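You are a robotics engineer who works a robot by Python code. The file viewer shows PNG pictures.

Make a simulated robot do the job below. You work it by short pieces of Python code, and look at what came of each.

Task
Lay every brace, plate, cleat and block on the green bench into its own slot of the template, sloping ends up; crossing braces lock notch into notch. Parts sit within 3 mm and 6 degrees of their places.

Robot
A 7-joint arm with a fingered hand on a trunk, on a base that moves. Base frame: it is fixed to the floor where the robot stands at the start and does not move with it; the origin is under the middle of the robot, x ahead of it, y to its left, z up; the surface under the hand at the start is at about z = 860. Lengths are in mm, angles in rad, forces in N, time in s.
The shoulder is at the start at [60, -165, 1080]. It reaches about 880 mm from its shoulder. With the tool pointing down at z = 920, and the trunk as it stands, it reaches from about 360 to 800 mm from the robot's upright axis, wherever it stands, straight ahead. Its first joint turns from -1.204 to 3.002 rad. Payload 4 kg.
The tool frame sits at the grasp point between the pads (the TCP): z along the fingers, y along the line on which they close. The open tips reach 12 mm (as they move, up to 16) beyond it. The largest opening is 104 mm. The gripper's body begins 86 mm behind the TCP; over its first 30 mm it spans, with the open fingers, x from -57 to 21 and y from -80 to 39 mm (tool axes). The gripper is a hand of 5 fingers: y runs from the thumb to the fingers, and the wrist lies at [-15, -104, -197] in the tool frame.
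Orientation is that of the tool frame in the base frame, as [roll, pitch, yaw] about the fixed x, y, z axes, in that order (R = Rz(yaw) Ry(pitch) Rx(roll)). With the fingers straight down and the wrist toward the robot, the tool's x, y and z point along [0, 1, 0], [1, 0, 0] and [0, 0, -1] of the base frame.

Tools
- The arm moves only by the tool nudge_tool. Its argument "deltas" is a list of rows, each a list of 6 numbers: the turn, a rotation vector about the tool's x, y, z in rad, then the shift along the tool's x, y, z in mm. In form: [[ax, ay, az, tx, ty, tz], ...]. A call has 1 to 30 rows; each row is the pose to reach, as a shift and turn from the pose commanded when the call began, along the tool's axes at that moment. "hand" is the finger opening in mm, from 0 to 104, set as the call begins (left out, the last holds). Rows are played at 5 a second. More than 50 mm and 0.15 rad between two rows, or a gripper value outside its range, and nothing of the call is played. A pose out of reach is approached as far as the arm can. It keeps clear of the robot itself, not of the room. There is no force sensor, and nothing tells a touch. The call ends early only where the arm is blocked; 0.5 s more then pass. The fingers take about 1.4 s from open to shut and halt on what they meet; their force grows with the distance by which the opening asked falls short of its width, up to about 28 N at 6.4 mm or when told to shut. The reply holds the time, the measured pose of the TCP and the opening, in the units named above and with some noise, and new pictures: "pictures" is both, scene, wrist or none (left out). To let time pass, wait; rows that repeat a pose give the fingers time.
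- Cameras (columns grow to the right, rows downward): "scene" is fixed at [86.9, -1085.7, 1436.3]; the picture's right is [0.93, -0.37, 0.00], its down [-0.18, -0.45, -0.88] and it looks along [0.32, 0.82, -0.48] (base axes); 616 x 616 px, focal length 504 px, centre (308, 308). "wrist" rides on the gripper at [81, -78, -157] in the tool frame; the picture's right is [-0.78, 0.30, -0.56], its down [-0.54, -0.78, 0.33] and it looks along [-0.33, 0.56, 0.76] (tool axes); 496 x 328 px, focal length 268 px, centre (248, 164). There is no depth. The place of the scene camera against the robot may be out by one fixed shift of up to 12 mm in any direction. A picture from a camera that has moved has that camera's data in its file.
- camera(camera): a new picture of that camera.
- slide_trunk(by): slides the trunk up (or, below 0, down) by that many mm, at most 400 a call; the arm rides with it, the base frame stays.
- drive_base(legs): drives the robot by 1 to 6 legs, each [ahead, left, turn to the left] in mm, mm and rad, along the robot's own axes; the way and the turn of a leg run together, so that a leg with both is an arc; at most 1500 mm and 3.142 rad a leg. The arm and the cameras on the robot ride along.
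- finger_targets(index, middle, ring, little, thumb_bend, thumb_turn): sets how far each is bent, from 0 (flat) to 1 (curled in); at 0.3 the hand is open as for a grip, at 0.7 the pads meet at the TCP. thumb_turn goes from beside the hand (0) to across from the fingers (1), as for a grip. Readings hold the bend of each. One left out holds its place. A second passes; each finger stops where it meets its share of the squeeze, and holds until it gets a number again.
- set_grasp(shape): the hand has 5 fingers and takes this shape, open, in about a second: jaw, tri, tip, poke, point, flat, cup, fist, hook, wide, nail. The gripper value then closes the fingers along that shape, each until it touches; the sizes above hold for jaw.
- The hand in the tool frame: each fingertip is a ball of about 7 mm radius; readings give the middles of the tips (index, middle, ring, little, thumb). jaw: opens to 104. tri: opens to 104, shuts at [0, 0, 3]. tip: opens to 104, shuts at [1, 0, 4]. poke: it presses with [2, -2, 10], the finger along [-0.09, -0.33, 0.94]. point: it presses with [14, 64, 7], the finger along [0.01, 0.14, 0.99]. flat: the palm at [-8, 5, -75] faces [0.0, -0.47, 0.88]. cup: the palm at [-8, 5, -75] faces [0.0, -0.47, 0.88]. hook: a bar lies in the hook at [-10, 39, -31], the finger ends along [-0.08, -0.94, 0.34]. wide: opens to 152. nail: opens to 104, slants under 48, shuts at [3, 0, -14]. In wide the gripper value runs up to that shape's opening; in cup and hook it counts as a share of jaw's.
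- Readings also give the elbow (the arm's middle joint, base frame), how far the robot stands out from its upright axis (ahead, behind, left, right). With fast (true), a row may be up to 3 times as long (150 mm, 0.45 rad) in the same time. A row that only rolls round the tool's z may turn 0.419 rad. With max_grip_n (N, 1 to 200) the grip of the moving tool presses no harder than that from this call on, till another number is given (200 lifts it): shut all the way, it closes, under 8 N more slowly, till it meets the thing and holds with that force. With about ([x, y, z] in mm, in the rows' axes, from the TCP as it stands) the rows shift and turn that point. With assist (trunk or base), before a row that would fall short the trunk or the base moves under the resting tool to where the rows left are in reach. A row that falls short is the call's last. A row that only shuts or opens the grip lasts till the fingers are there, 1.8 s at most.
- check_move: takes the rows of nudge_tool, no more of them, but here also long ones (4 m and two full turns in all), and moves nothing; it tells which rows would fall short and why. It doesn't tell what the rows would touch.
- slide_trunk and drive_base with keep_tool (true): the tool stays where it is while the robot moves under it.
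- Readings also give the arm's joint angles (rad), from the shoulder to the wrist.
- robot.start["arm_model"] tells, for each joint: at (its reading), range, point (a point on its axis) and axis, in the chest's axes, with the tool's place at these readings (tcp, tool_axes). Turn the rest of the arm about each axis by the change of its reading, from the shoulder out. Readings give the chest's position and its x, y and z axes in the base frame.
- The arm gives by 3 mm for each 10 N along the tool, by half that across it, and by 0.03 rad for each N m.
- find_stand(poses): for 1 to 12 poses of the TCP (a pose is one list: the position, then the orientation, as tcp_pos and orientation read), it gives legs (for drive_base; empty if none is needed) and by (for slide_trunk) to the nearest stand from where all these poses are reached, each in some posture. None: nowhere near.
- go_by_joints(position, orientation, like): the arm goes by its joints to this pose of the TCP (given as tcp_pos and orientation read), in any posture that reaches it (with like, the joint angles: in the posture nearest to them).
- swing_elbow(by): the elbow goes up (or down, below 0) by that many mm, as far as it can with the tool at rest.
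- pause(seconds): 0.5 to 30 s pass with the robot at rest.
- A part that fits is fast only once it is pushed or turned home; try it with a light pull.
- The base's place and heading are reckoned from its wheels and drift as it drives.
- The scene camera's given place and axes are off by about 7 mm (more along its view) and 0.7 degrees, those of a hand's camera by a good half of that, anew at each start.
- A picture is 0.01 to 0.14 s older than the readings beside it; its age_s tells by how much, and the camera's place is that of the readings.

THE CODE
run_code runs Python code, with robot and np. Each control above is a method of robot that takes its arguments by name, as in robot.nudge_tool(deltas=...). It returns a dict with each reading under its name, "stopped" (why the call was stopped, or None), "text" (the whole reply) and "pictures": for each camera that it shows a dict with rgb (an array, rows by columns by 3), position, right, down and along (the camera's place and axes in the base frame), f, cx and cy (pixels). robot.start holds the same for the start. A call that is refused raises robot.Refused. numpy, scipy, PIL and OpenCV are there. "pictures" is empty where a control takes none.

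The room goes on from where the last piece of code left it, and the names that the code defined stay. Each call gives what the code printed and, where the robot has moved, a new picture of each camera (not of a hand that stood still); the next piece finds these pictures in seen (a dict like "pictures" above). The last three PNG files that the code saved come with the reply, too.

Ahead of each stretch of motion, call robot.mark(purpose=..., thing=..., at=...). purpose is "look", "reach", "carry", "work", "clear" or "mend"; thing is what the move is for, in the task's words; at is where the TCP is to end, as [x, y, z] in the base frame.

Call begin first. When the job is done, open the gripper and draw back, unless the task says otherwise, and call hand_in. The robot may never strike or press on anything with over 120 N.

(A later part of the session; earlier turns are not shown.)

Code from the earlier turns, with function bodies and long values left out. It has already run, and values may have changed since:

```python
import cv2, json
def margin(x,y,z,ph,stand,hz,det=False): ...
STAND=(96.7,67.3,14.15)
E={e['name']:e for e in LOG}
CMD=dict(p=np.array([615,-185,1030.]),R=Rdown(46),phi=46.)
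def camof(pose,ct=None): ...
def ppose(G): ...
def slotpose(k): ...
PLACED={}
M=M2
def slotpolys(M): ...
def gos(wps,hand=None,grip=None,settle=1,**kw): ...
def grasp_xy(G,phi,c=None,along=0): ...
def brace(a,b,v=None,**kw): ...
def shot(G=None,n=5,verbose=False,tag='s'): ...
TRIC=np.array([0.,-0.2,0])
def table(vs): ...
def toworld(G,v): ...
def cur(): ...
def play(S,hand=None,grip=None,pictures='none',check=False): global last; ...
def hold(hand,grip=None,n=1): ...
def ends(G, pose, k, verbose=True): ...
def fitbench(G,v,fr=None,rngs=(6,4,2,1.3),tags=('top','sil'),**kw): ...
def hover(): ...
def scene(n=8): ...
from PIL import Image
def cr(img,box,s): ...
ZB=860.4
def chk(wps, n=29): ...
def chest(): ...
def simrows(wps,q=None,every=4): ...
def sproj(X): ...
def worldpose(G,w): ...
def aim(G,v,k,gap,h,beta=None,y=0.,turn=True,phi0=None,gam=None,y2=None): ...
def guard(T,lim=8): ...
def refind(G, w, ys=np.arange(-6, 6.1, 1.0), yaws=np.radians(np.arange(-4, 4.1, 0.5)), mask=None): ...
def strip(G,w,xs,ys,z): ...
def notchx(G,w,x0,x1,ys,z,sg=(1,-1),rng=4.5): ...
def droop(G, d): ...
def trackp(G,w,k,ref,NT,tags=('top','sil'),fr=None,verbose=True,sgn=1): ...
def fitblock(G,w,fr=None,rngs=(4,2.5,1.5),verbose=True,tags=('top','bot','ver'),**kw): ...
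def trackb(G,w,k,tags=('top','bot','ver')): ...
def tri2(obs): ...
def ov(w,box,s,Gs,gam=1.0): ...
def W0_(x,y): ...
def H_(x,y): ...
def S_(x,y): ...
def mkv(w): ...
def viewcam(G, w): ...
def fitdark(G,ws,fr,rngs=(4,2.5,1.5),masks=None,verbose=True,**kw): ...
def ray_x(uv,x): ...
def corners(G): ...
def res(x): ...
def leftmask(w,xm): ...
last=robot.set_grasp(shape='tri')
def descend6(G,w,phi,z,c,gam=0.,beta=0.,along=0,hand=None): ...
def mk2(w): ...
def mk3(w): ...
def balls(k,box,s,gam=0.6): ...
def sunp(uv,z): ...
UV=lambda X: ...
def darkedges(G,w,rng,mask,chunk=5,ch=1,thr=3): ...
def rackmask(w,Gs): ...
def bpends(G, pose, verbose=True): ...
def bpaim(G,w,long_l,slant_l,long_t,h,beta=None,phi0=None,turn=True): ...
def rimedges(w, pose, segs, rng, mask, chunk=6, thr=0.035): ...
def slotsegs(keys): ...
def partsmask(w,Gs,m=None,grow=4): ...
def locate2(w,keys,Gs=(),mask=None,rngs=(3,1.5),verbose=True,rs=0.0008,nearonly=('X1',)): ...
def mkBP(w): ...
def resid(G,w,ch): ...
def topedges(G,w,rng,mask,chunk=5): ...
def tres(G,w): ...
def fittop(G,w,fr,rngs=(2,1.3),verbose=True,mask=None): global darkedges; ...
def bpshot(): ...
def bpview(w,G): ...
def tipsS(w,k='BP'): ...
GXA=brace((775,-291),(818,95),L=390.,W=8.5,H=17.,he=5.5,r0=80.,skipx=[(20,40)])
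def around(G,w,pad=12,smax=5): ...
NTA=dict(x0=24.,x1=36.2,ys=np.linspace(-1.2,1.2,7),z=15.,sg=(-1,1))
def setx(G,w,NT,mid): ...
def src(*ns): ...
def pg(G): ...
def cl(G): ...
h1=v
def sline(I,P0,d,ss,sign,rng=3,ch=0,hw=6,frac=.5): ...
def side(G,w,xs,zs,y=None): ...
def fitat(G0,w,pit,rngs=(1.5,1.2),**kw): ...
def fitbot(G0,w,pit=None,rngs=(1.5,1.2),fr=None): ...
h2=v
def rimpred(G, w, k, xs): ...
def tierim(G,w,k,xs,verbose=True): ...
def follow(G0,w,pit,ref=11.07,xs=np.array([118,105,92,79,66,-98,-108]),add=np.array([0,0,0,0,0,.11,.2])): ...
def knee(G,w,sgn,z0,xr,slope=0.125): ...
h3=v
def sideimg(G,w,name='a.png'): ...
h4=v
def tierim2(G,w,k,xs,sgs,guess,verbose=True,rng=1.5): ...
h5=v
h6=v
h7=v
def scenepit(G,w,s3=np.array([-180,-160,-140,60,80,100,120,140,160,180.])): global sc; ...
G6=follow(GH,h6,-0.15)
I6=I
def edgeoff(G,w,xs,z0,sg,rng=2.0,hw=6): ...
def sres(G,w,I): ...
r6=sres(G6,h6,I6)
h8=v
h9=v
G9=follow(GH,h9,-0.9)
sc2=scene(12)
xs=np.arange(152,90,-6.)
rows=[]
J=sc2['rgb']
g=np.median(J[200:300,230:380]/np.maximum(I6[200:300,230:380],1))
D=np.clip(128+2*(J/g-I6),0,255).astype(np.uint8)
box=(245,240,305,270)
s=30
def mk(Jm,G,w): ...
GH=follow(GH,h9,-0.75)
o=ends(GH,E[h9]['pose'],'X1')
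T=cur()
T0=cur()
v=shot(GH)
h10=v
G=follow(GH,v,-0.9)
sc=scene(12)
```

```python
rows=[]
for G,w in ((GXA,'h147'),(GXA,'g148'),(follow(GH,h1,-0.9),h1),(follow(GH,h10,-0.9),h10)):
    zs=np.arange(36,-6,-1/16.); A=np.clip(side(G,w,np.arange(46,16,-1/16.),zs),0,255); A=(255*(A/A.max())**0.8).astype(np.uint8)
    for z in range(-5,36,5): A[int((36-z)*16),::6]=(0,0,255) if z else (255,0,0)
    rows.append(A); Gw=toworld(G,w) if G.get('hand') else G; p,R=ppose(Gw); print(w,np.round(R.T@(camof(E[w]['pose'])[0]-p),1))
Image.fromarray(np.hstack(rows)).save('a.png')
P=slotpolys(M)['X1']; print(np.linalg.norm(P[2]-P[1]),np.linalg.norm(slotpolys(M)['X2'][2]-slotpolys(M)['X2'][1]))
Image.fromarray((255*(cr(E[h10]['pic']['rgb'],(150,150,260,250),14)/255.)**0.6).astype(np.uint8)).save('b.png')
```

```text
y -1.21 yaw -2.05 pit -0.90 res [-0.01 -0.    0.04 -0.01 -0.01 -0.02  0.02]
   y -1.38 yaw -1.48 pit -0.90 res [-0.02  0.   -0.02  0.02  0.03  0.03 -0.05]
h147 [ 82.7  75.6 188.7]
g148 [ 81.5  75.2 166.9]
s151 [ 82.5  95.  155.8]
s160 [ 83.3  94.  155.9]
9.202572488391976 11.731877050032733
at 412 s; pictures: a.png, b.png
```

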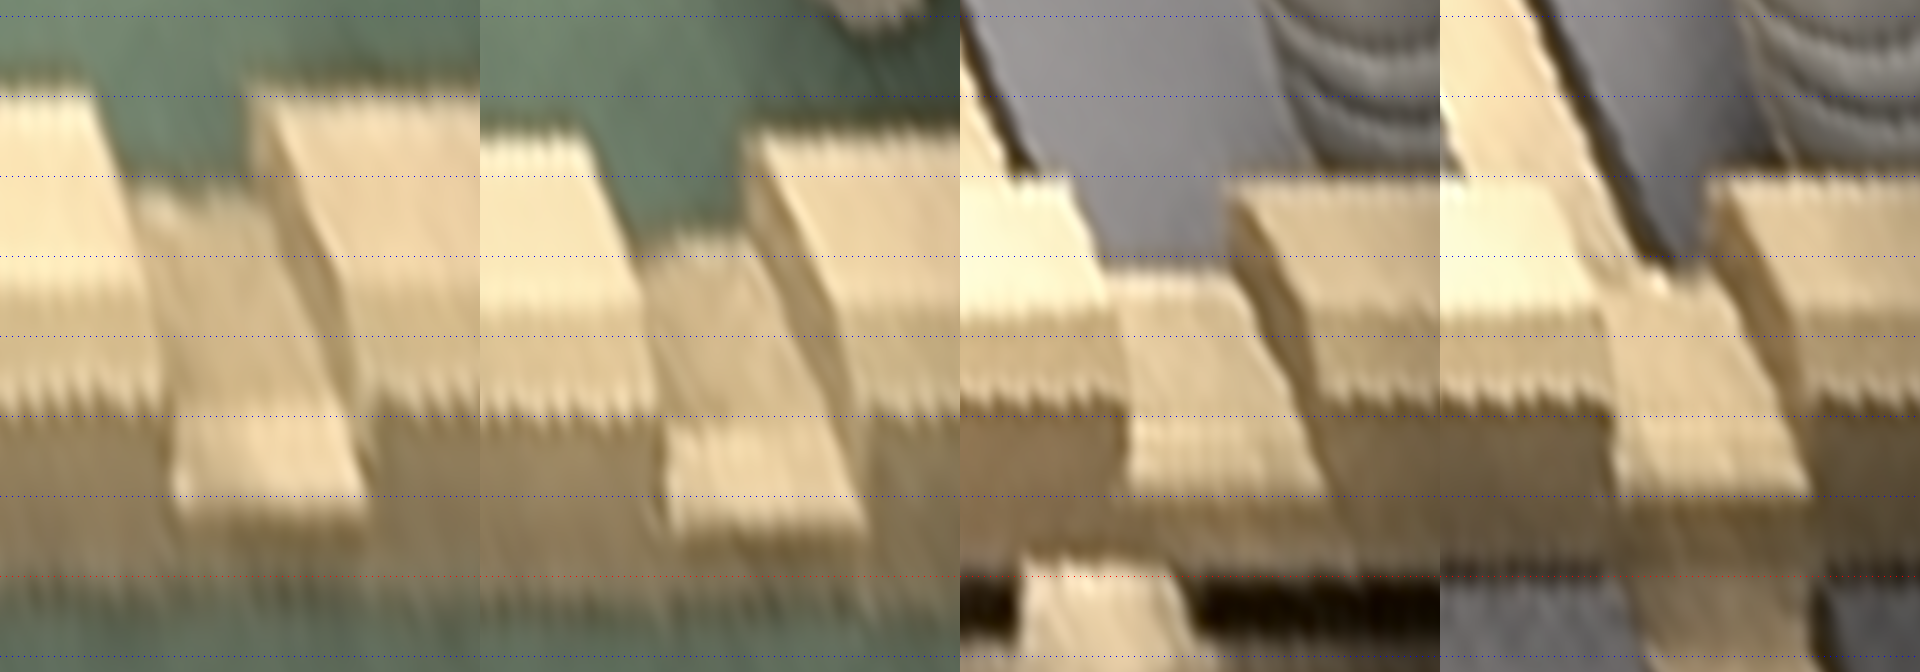

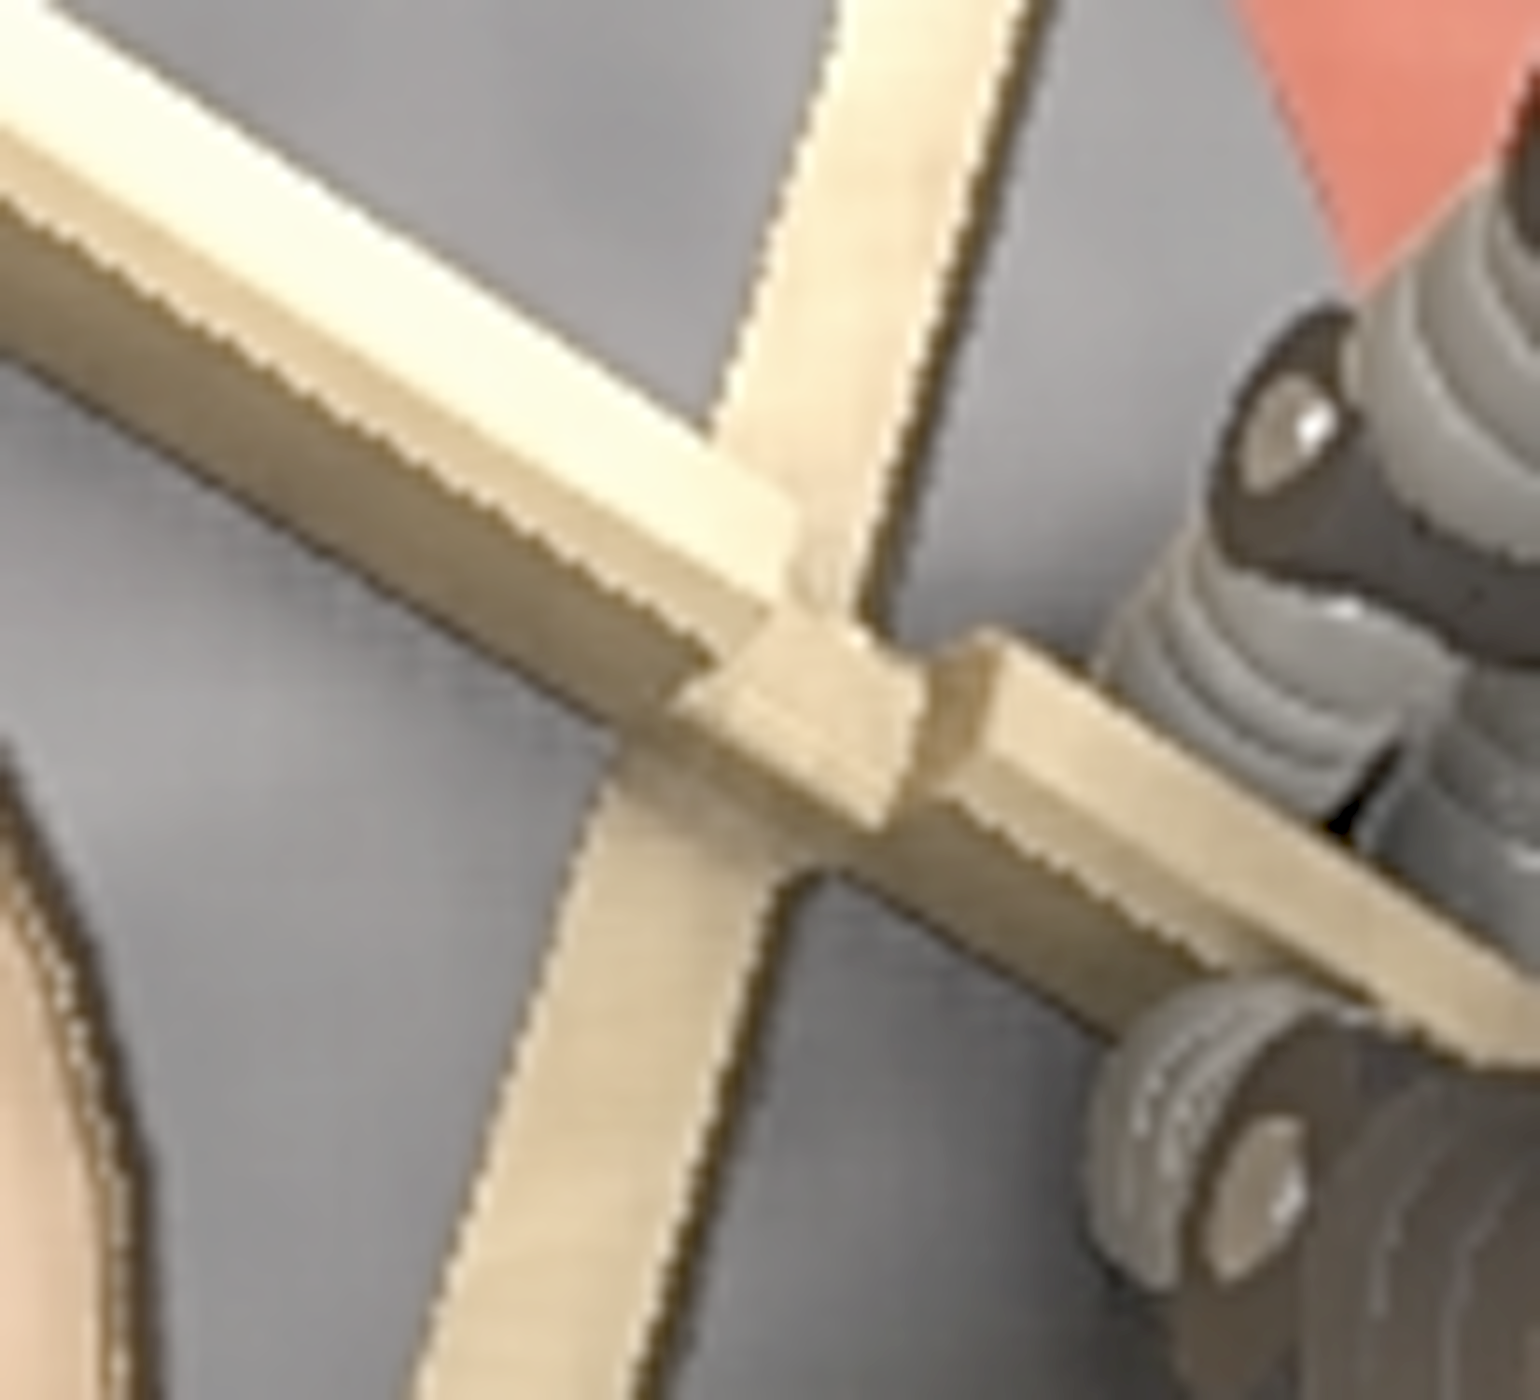

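```python
import io,contextlib
def quiet(f,*a,**k):
    with contextlib.redirect_stdout(io.StringIO()): return f(*a,**k)
rows=[]
for w in (h1,h2,h3,h4,h5,h6,h7,h8,h9,h10):
    G=quiet(follow,GH,w,-0.9); xl=np.array([118,105,92,79,66]); xt=np.array([-92,-100,-108])
    dl_=edgeoff(G,w,xl,25,-1,3)-edgeoff(G,w,xl,11.3,1); dt=edgeoff(G,w,xt,25,-1,3,4)-edgeoff(G,w,xt,11.3,1,2,4)
    k2=knee(G,w,-1,16.2,(100,138,1.))[0]; k1=knee(G,w,-1,11.2,(100,146,1.))[0]; k3=knee(G,w,1,11.1,(100,150,1.))[0]
    o=ends(G,E[w]['pose'],'X1',False)
    print(w,'scale %.2f %.2f  ratio %.1f%%'%(dl_.mean(),dt.mean(),100*(dt.mean()/dl_.mean()-1)),'knees tail %.1f %.1f lead %.1f'%(k1[1],k2[1],k3[1]),'notch %.2f'%notchx(G,w,**NTA).mean(),'| model lead y %.1f h %.1f tail y %.1f h %.1f'%(o['y'],o['h'],o['y2'],o['h2']))
    A=np.clip(side(G,w,np.arange(-95,-165,-1/16.),np.arange(20,6,-1/8.)),0,255); A=(255*(A/A.max())**0.8).astype(np.uint8); A[::4,30*16]=(255,0,0); rows.append(A)
Image.fromarray(np.vstack(rows)).save('a.png')
```

```text
s151 scale 13.67 13.85  ratio 1.3% knees tail 132.4 125.2 lead 131.9 notch 30.07 | model lead y 4.0 h 9.8 tail y -2.3 h 20.0
s152 scale 13.76 13.95  ratio 1.4% knees tail 250.5 125.6 lead 131.7 notch 30.00 | model lead y -2.9 h 3.8 tail y 1.4 h 15.3
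s153 scale 13.79 13.88  ratio 0.6% knees tail 174.1 124.9 lead 131.5 notch 29.22 | model lead y -1.3 h -1.9 tail y 1.4 h 9.3
s154 scale 13.89 14.03  ratio 1.0% knees tail 131.3 125.0 lead 131.6 notch 28.77 | model lead y 0.7 h -5.3 tail y 0.9 h 5.9
s155 scale 13.82 14.08  ratio 1.9% knees tail 206.8 125.5 lead 131.0 notch 28.11 | model lead y -0.3 h -3.1 tail y 0.9 h 3.5
s156 scale 13.66 13.98  ratio 2.3% knees tail 203.0 127.0 lead 130.6 notch 28.60 | model lead y 1.0 h 2.3 tail y -0.8 h -2.6
s157 scale 13.76 13.97  ratio 1.5% knees tail 206.4 125.0 lead 129.7 notch 28.87 | model lead y -1.0 h 1.7 tail y 1.4 h 2.5
s158 scale 13.84 13.74  ratio -0.7% knees tail 130.4 123.0 lead 130.5 notch 28.57 | model lead y -0.3 h -2.3 tail y -2.0 h 5.0
s159 scale 13.79 14.12  ratio 2.4% knees tail 156.2 126.1 lead 129.7 notch 28.50 | model lead y -0.4 h -2.4 tail y 0.7 h 4.9
s160 scale 13.87 13.96  ratio 0.7% knees tail 130.7 125.3 lead 130.0 notch 27.95 | model lead y 1.6 h -3.7 tail y -0.9 h 3.1
at 412 s; pictures: a.png
```

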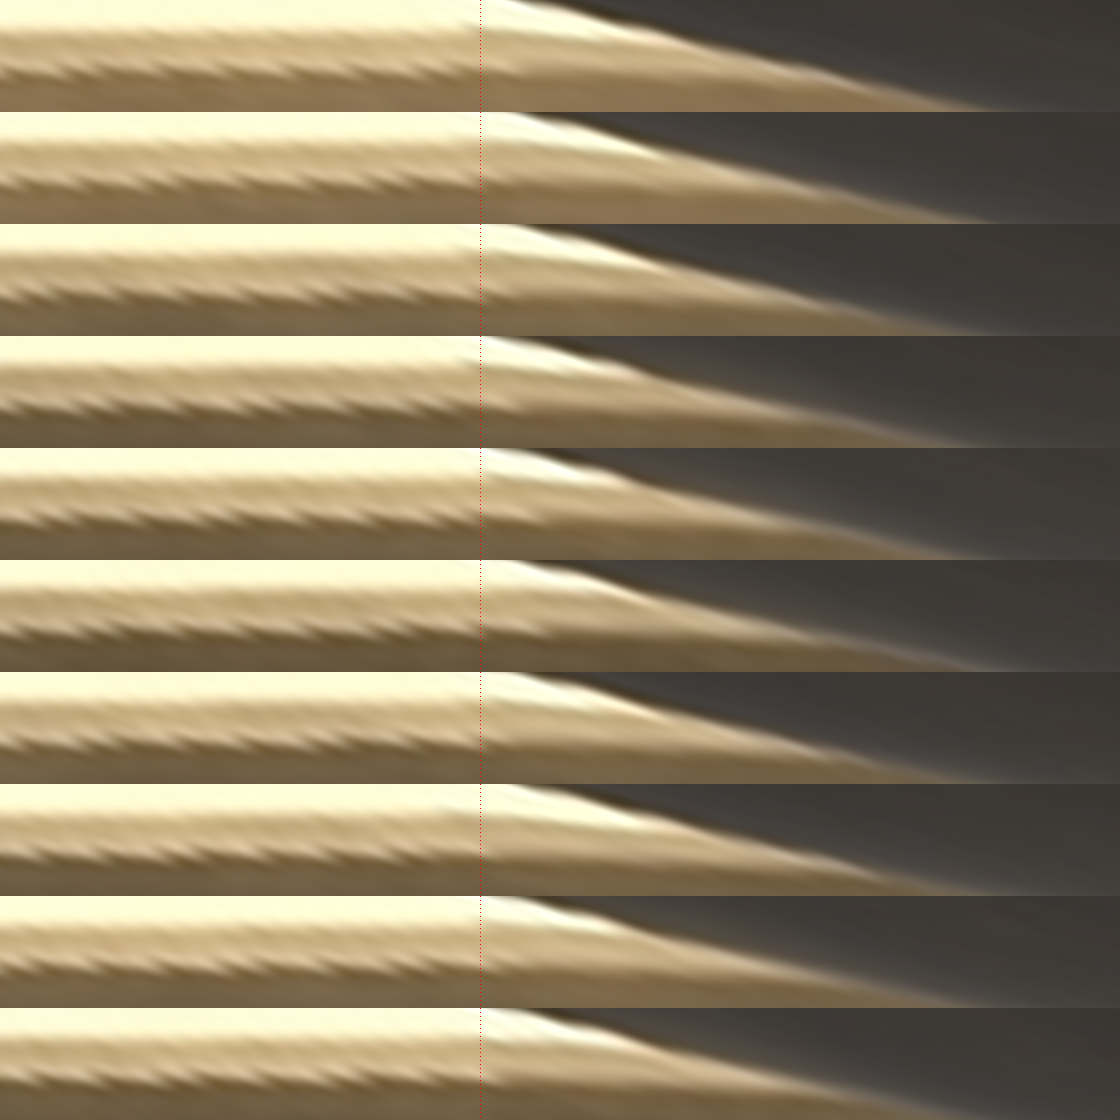

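```python
G=cl(GH); G['z']=12.1; G['y']-=0.55; G=follow(G,h10,-1.0)
xs=np.array([95,80,65,52,-100,-118,-140]); me=tierim2(G,h10,'X1',xs,[-1]*7,np.array([-.3,-.4,-.4,-.5,-1.3,-1.4,-1.5]),rng=1.0); GH=G; ends(GH,E[h10]['pose'],'X1')
T=aim(GH,h10,'X1',gap=0.3,h=-2.9,y=0.1,y2=0.0,turn=True,beta=1.6,gam=0); T[2]+=0.5; print(np.round(T-cur(),2),T); guard(T)
T0=cur(); play([T0+(T-T0)*np.array([.6,.6,0,.7,.1,.5]),T0+(T-T0)*np.array([1,1,.5,1,.4,1]),T,T,T]); v=shot(GH); h11=v; table([h10,h11])
ends(GH,E[v]['pose'],'X1'); G=follow(GH,v,-1.0); sideimg(G,v); ends(G,E[v]['pose'],'X1'); print(last['opening'],'knee',knee(G,v,-1,16.2,(100,138,1.))[0]); sc=scene(12); print(np.round(sres(G,v,sc['rgb'])-r6,1))
```

```text
y -1.92 yaw -1.44 pit -1.00 res [-0.04  0.   -0.02  0.02  0.04  0.05 -0.08]
rim meas [-0.25 -0.35 -0.42 -0.5  -1.25 -1.22 -0.92] meas-pred [0.55 0.5  0.47 0.44 0.2  0.29 0.66]
  moved across -0.24, turned 0.31 mrad [-0.05 -0.01  0.    0.03  0.18  0.07 -0.31]
X1 lead gap 0.06 y 0.53 h -2.26 | tail gap 0.82 y -1.54 h 3.80 | turn -0.30 roll 4.1
[ 0.01  1.13 -1.53  0.34 -0.45  2.5 ] [589.20981293 193.90806737 896.31833155 108.55752052   1.6          0.        ]
s161 n 88 21 med 0.04 out 0 vs readings [-0.2  0.2 -0.3] [-1.   0.3 -1.1] sd [0.19 0.58 0.31] | vs cmd [-0.93  0.43  1.76]
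 s160 t 412.1 off[-0.69  0.35  1.02 -2.38  1.06 -2.51] [1.312, 0.663, -1.651, 1.6, 1.883, -0.826, -0.942]
 s161 t 413.2 off[-0.93  0.43  1.76 -2.80 -3.37  0.92] dcmd[ 0.01  1.13 -1.53  4.47] dact[-0.23  1.21 -0.79  7.88] [1.335, 0.641, -1.672, 1.597, 1.848, -0.848, -0.901]
X1 lead gap 0.16 y -0.45 h -2.45 | tail gap 0.69 y 0.80 h 2.56 | turn 0.18 roll 6.7
   y -1.96 yaw -1.35 pit -1.00 res [-0.02 -0.    0.    0.    0.03  0.   -0.02]
X1 lead gap 0.17 y -0.79 h -2.45 | tail gap 0.69 y 1.06 h 2.56 | turn 0.27 roll 6.7
3.9 knee [ 16.20266278 125.76289235]
[-0.1 -0.  -0.4  0.4 -1.2 -0.8 -1.2 -1.3 -1.6 -1.5 -1.3]
at 413 s; pictures: scene, wrist, a.png
```

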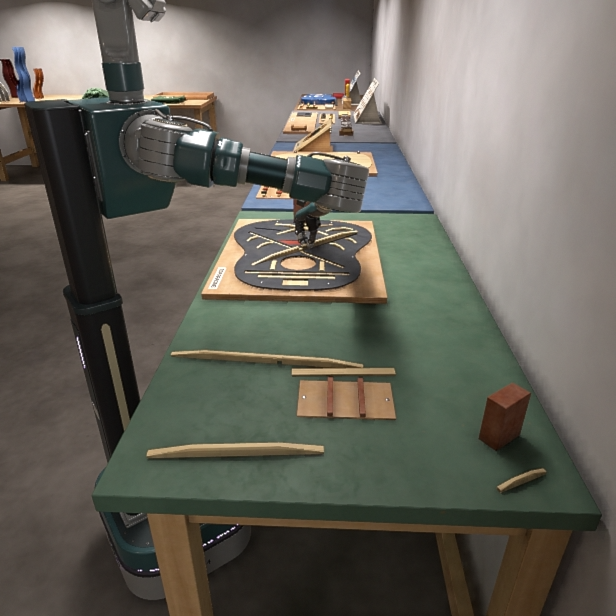

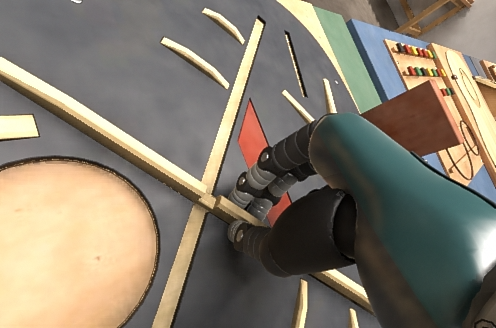

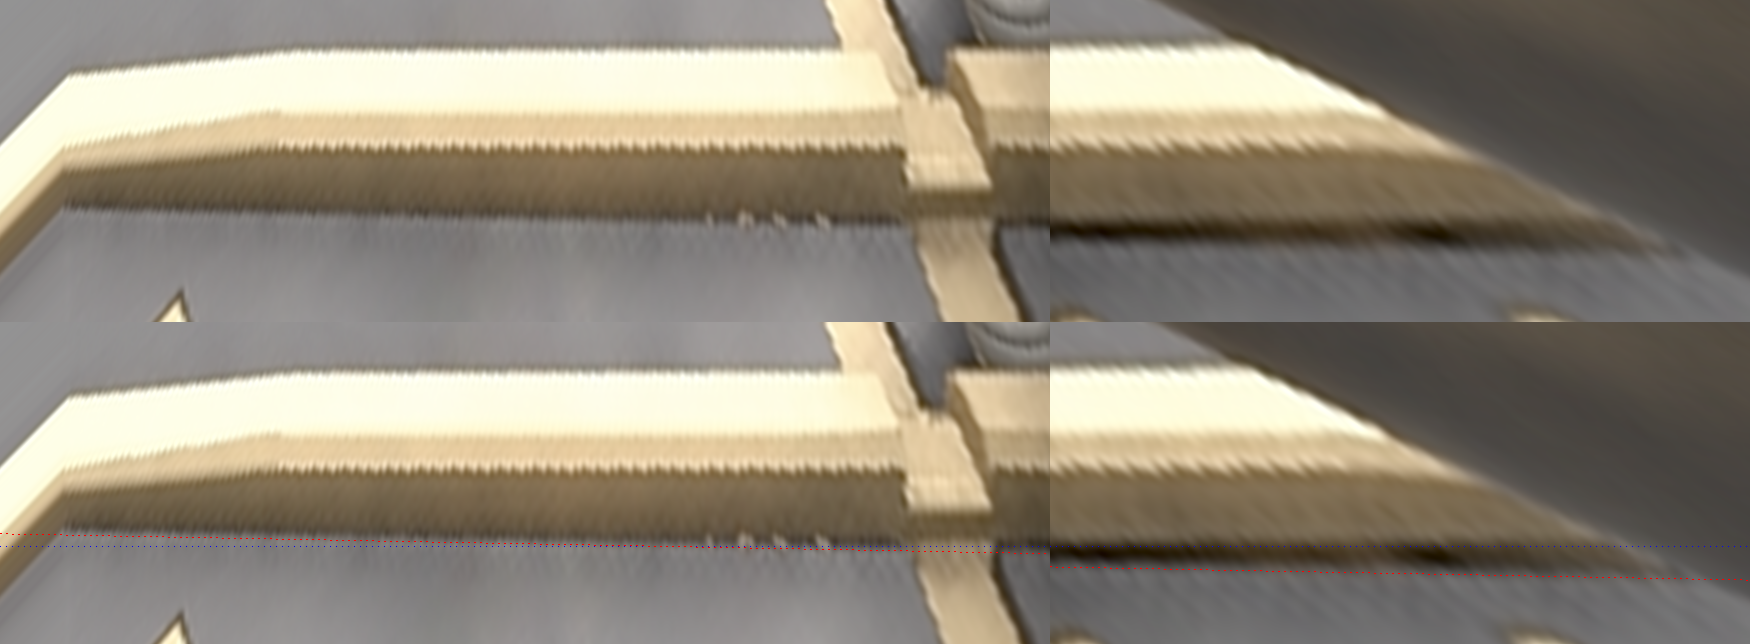

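```python
GH=follow(GH,h11,-0.65)
robot.mark(purpose='clear',thing='brace',at=list(map(float,CMD['p'])))
r=hold(14,n=2); v=shot(GH); h12=v
def seatedX(G,k,w,depth=3.7,flip=0):
    c,ang=slotpose(k); H={a:b for a,b in G.items() if a not in('hand','_ms')}; a=np.degrees(np.arctan2(*E[w]['pose'][1][[1,0],0])); ang=ang+np.round((a-ang)/180)*180
    H.update(x=c[0],y=c[1],z=M['zt']-depth,yaw=np.radians(ang),pit=0.,rol=0.); return H
HX=seatedX(GH,'X1',v); sideimg(HX,v); xs=np.array([118,105,92,79,66,-98,-108]); print(np.round(edgeoff(HX,v,xs,11.5,1,3),2),np.round(edgeoff(HX,v,xs,27.5,-1,4),2))
sc=scene(12); print(np.round(sres(HX,v,sc['rgb'])-r6,1)); Image.fromarray(cr(np.clip(sc['rgb'],0,255).astype(np.uint8),(245,220,365,270),15)).save('b.png')
```

```text
y -1.95 yaw -1.51 pit -0.65 res [-0.02 -0.    0.   -0.    0.03  0.   -0.02]
t 414.6 open 15.1 tips [[8.8, 14.8, 3.8], [-8.8, 13.6, 4.7], [0.5, -17.7, 3.0]]
s162 n 88 21 med 0.04 out 0 vs readings [-0.3  0.3 -0.4] [-1.1  0.4 -1. ] sd [0.19 0.58 0.31] | vs cmd [-0.97  0.96  1.67]
[12.94 12.9  12.85 12.83 12.82 12.23 12.44] [29.84 29.87 29.87 29.84 29.77 29.68 29.17]
[-0.8 -1.7 -2.2 -0.2  0.2 -0.3 -0.5 -0.5 -0.7 -0.6 -0.4]
at 415 s; pictures: scene, wrist, a.png, b.png
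```

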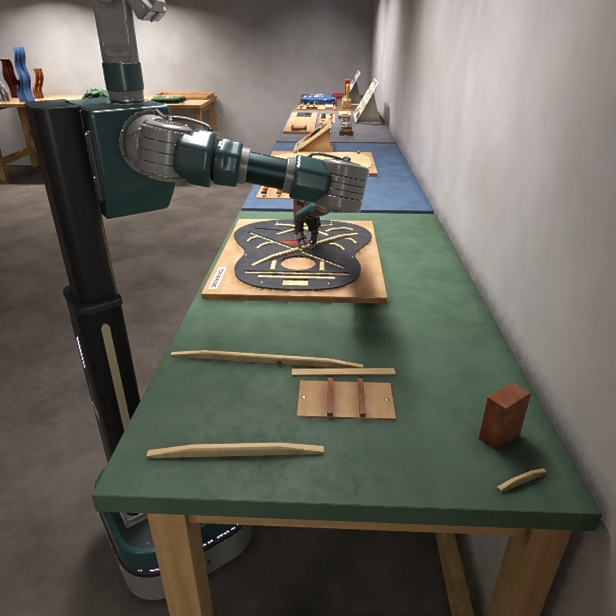

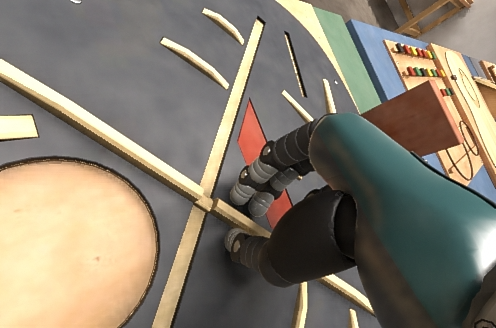

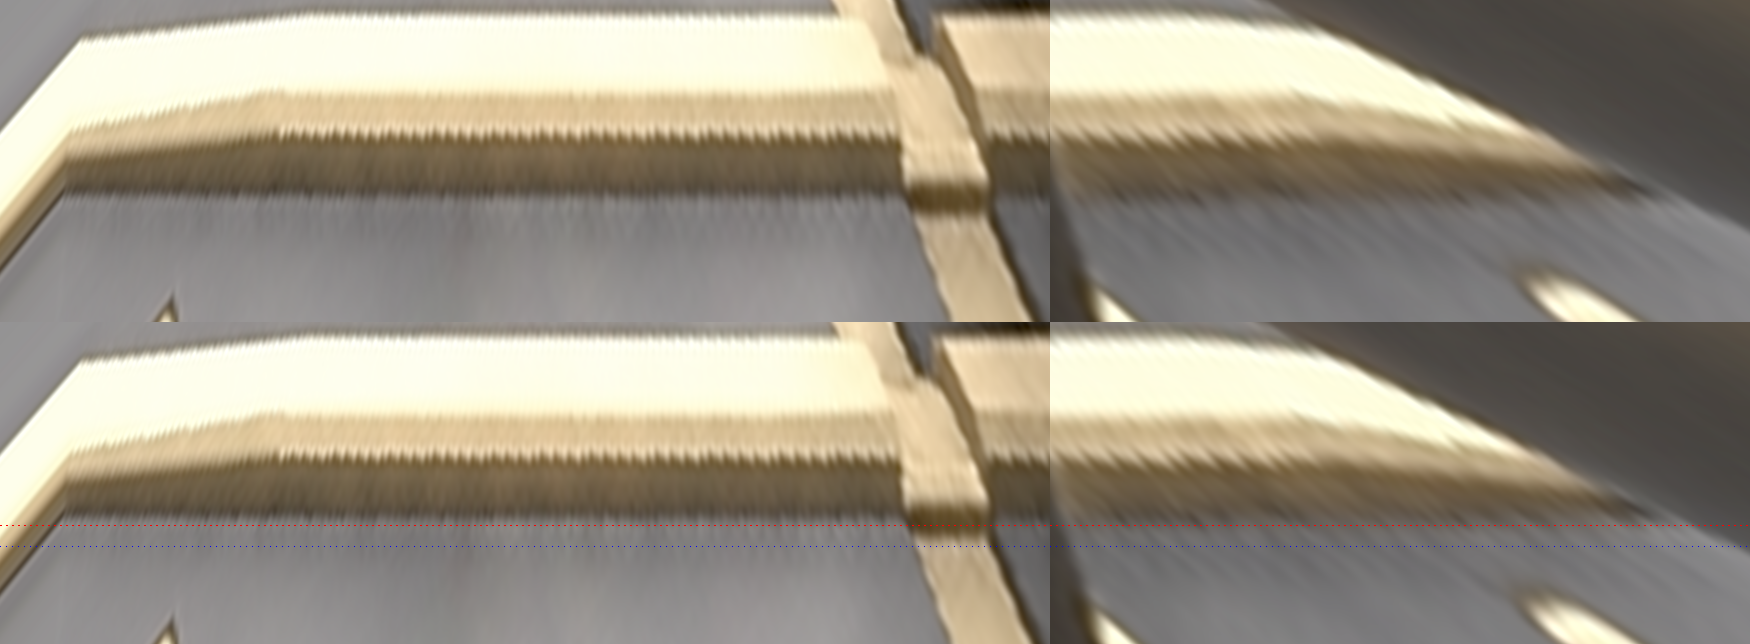

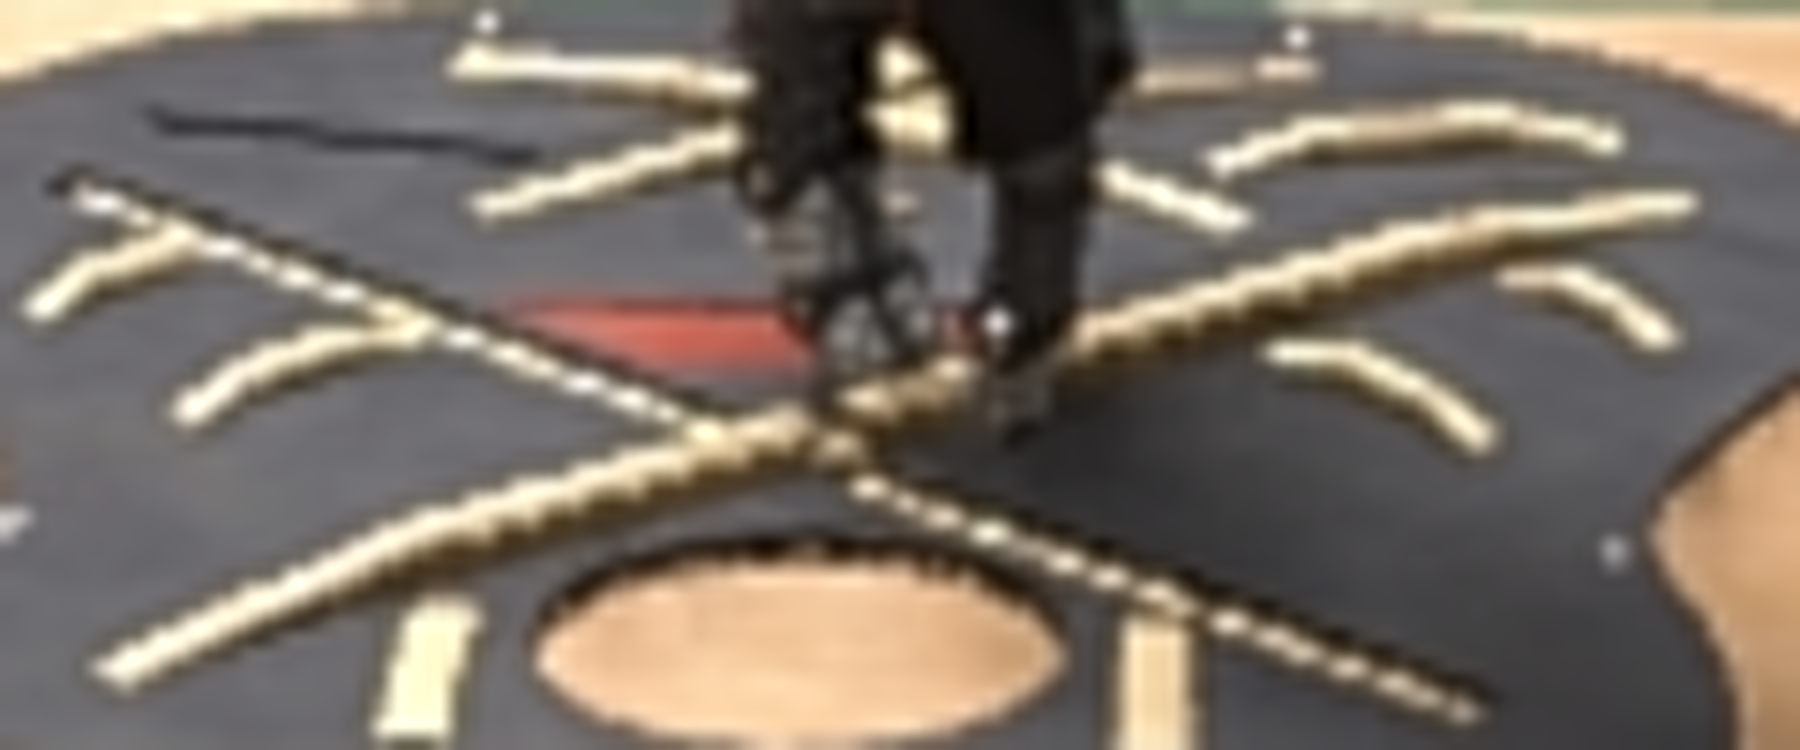

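```python
PLACED['X1']=HX; print(type(PLACED['T1']))
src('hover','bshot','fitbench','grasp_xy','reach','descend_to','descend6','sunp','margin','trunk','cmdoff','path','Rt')
box=(160,335,410,430); Image.fromarray(cr(np.clip(sc['rgb'],0,255).astype(np.uint8),box,7)).save('a.png')
```

```text
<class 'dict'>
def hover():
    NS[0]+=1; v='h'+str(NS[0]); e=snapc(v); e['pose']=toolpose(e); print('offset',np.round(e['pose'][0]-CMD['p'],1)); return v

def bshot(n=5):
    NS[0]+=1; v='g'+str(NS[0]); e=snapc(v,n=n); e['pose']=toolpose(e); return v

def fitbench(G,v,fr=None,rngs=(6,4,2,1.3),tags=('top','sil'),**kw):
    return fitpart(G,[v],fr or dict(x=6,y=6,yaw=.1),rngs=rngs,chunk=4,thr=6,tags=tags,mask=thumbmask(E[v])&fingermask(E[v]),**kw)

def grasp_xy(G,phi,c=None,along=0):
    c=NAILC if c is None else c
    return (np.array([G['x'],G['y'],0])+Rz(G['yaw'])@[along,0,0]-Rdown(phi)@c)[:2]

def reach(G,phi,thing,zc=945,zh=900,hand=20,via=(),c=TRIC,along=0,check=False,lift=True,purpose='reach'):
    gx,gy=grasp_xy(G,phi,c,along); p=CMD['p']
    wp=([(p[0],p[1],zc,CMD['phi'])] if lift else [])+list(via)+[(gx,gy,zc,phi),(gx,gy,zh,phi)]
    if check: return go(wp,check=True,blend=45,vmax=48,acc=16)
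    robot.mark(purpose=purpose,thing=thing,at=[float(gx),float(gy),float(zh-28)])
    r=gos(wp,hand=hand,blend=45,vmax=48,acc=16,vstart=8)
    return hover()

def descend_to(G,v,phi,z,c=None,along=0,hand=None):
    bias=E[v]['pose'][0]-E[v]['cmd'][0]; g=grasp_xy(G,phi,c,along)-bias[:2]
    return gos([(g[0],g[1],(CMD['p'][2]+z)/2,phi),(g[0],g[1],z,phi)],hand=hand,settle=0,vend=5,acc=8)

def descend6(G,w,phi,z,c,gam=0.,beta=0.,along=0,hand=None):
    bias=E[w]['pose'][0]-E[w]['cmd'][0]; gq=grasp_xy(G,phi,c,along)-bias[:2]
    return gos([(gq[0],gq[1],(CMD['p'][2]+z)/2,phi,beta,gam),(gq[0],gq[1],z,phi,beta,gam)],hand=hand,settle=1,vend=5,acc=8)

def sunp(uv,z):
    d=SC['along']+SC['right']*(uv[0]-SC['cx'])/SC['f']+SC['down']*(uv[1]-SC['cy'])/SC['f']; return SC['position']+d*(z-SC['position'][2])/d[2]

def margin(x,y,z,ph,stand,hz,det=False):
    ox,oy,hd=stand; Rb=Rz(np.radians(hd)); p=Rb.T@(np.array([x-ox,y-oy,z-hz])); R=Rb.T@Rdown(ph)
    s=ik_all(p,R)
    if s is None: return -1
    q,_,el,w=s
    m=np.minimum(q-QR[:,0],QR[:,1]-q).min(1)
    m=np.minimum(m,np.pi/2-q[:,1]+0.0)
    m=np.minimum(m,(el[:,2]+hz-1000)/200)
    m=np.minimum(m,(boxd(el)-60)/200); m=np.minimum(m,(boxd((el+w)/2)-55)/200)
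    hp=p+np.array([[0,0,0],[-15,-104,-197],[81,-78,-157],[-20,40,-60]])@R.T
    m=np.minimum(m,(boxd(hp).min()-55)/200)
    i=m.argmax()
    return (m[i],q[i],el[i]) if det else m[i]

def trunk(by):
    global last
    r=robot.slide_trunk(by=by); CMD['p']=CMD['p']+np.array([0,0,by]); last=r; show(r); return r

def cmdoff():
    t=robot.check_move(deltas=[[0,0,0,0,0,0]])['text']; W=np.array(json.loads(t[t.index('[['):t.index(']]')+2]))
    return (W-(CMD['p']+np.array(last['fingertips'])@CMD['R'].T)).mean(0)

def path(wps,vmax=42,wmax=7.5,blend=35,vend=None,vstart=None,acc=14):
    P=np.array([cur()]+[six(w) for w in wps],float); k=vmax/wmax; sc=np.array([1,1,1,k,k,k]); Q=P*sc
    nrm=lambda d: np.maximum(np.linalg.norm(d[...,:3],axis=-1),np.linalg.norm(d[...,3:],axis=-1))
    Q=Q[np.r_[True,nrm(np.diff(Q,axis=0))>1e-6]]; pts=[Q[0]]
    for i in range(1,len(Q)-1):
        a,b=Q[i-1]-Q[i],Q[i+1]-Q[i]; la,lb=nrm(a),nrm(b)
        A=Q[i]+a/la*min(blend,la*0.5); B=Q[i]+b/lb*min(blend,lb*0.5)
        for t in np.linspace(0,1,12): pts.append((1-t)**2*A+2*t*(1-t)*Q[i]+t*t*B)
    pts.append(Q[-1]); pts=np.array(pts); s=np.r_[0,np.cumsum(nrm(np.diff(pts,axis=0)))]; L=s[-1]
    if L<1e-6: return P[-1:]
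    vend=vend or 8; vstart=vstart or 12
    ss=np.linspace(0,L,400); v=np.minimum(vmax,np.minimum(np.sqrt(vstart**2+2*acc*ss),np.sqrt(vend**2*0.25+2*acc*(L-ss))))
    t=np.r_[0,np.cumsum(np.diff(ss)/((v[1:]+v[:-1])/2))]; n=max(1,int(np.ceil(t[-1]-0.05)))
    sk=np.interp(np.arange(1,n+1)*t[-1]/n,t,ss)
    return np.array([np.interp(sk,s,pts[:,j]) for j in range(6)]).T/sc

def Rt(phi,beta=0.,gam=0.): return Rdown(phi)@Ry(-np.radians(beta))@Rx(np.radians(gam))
at 415 s; pictures: a.png
```

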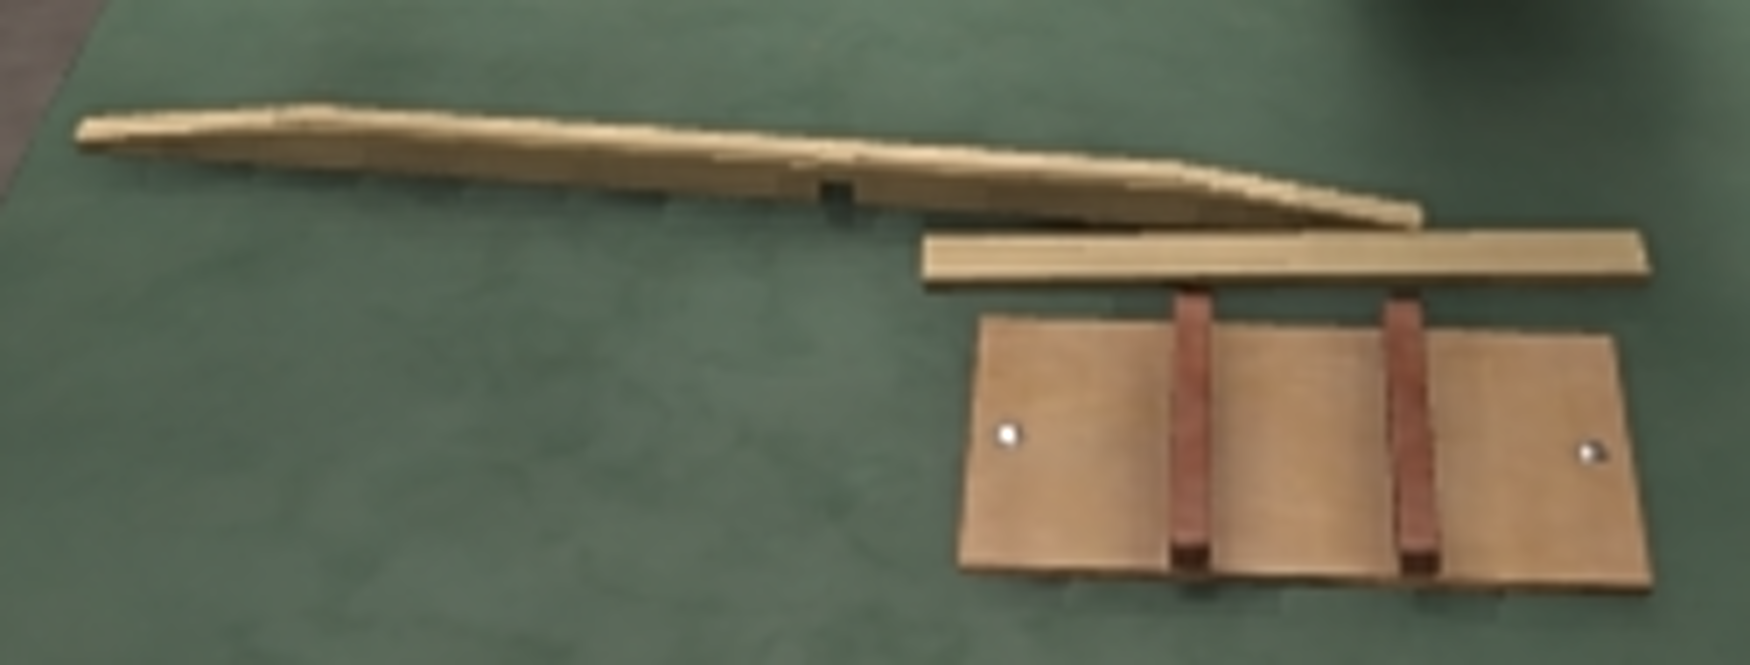

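```python
a=sunp((171.4,353.1),ZB+5); b=sunp((363.1,365.3),ZB+5); print(a,b,np.linalg.norm(a-b))
GXB=brace(b,a,W=11.,H=17.,he=5.,r0=70.); GXB['L']=390.; print(pg(GXB),np.degrees(GXB['yaw']))
n0=sunp((160+820/7,335+222/7),ZB); n1=sunp((160+855/7,335+224/7),ZB); print(n0,n1)
p,R=ppose(GXB); print(R.T@(n0-p),R.T@(n1-p))
for hh in (0,8,10,12,15,17,19): print(hh,np.round((sproj(p+R@[-30,5.5,hh])-[160,335])*7),np.round((sproj(p+R@[-30,-3,hh])-[160,335])*7))
ph=np.degrees(GXB['yaw'])-90; hz=chest()[0][2]; print(ph,hz,TRIC)
print(margin(GXB['x'],GXB['y'],873,ph,STAND,hz,True)); print(margin(548,211,897,25,STAND,hz,True))
c0=cur(); gx,gy=grasp_xy(GXB,ph,TRIC)
W=[(c0[0],c0[1],945,c0[3]),(560,-60,945,85),(gx,gy,940,ph),(gx,gy,900,ph)]; chk(W); q=simrows(W)
```

```text
[ 139.19267965 -185.83602937  865.4       ] [ 485.41874197 -368.58821025  865.4       ] 391.4982066898021
{'x': 312.31, 'y': -277.21, 'z': 860.4, 'yaw': 2.66, 'L': 390.0, 'W': 11.0, 'H': 17.0, 'he': 5.0, 'r0': 70.0} 152.17308734092205
[ 327.90592205 -304.05211191  860.4       ] [ 336.82584536 -308.61240464  860.4       ]
[-26.32519543  16.45405277   0.        ] [-36.34238912  16.32316265   0.        ]
0 [839. 201.] [844. 184.]
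8 [838. 177.] [843. 161.]
10 [838. 172.] [843. 155.]
12 [838. 166.] [842. 149.]
15 [837. 157.] [842. 140.]
17 [837. 151.] [842. 135.]
19 [837. 146.] [842. 129.]
62.17308734092205 1243.9 [ 0.  -0.2  0. ]
(np.float64(0.3265971081907244), array([ 1.5946006 ,  0.64673824,  2.18184437,  2.11759609, -1.55251618, -1.60306444,  2.67537289]), array([ 321.36630697, -378.9522979 ,   -4.74782186]))
(np.float64(0.4761364929582652), array([ 1.57230561,  0.45071004, -2.06970684,  2.03713351,  0.61892602, -1.14801219,  1.75887343]), array([ 373.41114622, -293.29732078,   -8.59591388]))
every row is in reach 
[589. 194. 921. 109.] [ 1.37  0.65 -1.65  1.61  1.89 -0.89 -0.89] [ 509. -189. 1185.] 
[579. 107. 945. 100.] [ 1.4   0.93 -1.66  1.82  1.87 -0.88 -0.8 ] [ 468. -272. 1206.] 
[568.   8. 945.  91.] [ 1.38  1.23 -1.66  1.95  1.89 -0.85 -0.84] [ 397. -345. 1218.] 
[533. -83. 944.  83.] [ 1.35  1.54 -1.68  2.06  1.93 -0.81 -0.92] [ 306. -393. 1236.] 
[ 459. -149.  943.   76.] [ 1.31  1.88 -1.74  2.23  1.96 -0.76 -1.04] [ 197. -411. 1263.] 
[ 384. -214.  941.   69.] [ 1.31  2.22 -1.85  2.27  2.08 -0.78 -1.31] [  86. -391. 1288.] 
[ 313. -276.  925.   62.] [ 1.36  2.47 -1.99  2.19  2.16 -0.87 -1.58] [   6. -350. 1291.] 
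[ 312. -277.  900.   62.] [ 1.39  2.44 -2.08  2.15  2.13 -0.83 -1.6 ] [  14. -357. 1279.]
at 415 s; pictures: scene, wrist
```

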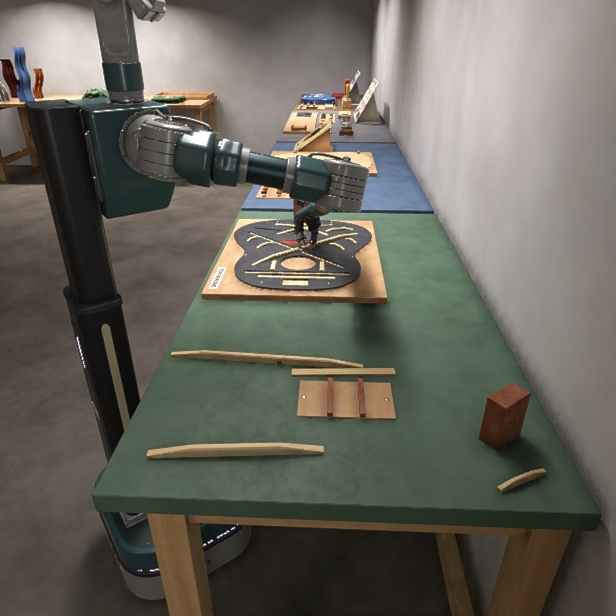

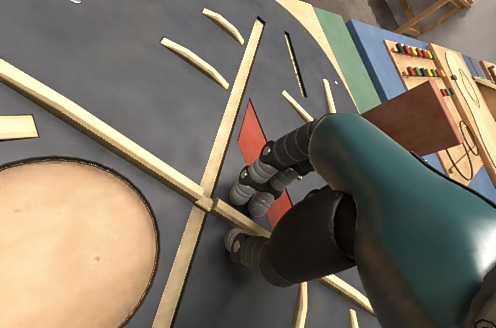

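```python
W=[(c0[0]-2,c0[1]-2,935,c0[3]),(520,-70,940,82),(gx+4,gy+4,932,ph+.5),(gx,gy,897,ph)]
if not chk(W): W=[(c0[0],c0[1],940,c0[3]),(560,-60,940,85),(gx,gy,935,ph),(gx,gy,897,ph)]; assert chk(W)
robot.mark(purpose='reach',thing='brace',at=[float(gx),float(gy),873.])
r=gos(W,hand=22,blend=45,vmax=46,acc=12,vstart=8,settle=2); v=hover(); hb=v
G=cl(GXB); fitbench(G,v,fr=dict(x=4,y=4,yaw=.03),rngs=(8,5,3)); fitbench(G,v,fr=dict(x=1,y=1,yaw=.03,H=3,he=2,r0=5),rngs=(3,2,1.3),tags=('top','sil','bot')); Image.fromarray(around(G,v)).save('a.png')
```

```text
every row is in reach 
t 419.2 tcp [ 313.2 -278.5  899. ] phi 62.35 z-ax [ 0.001 -0.001 -1.   ] open 21.8 stopped None
  q [1.367, 2.428, -2.07, 2.171, 2.135, -0.796, -1.597] elbow [16.3, -362.0, 1283.3] chest [95.6, 66.4, 1244.0]
offset [ 0.4 -0.8  1.6]
n 62 med 0.12 out 2 | x 309.68(1.45) y -276.92(0.82) yaw 152.01(0.07)deg
n 116 med 0.05 out 3 | x 310.12(0.87) y -276.25(0.46) yaw 152.13(0.02)deg H 15.39(0.09) he 6.12(0.48) r0 72.64(1.72)
at 419 s; pictures: scene, wrist, a.png
```

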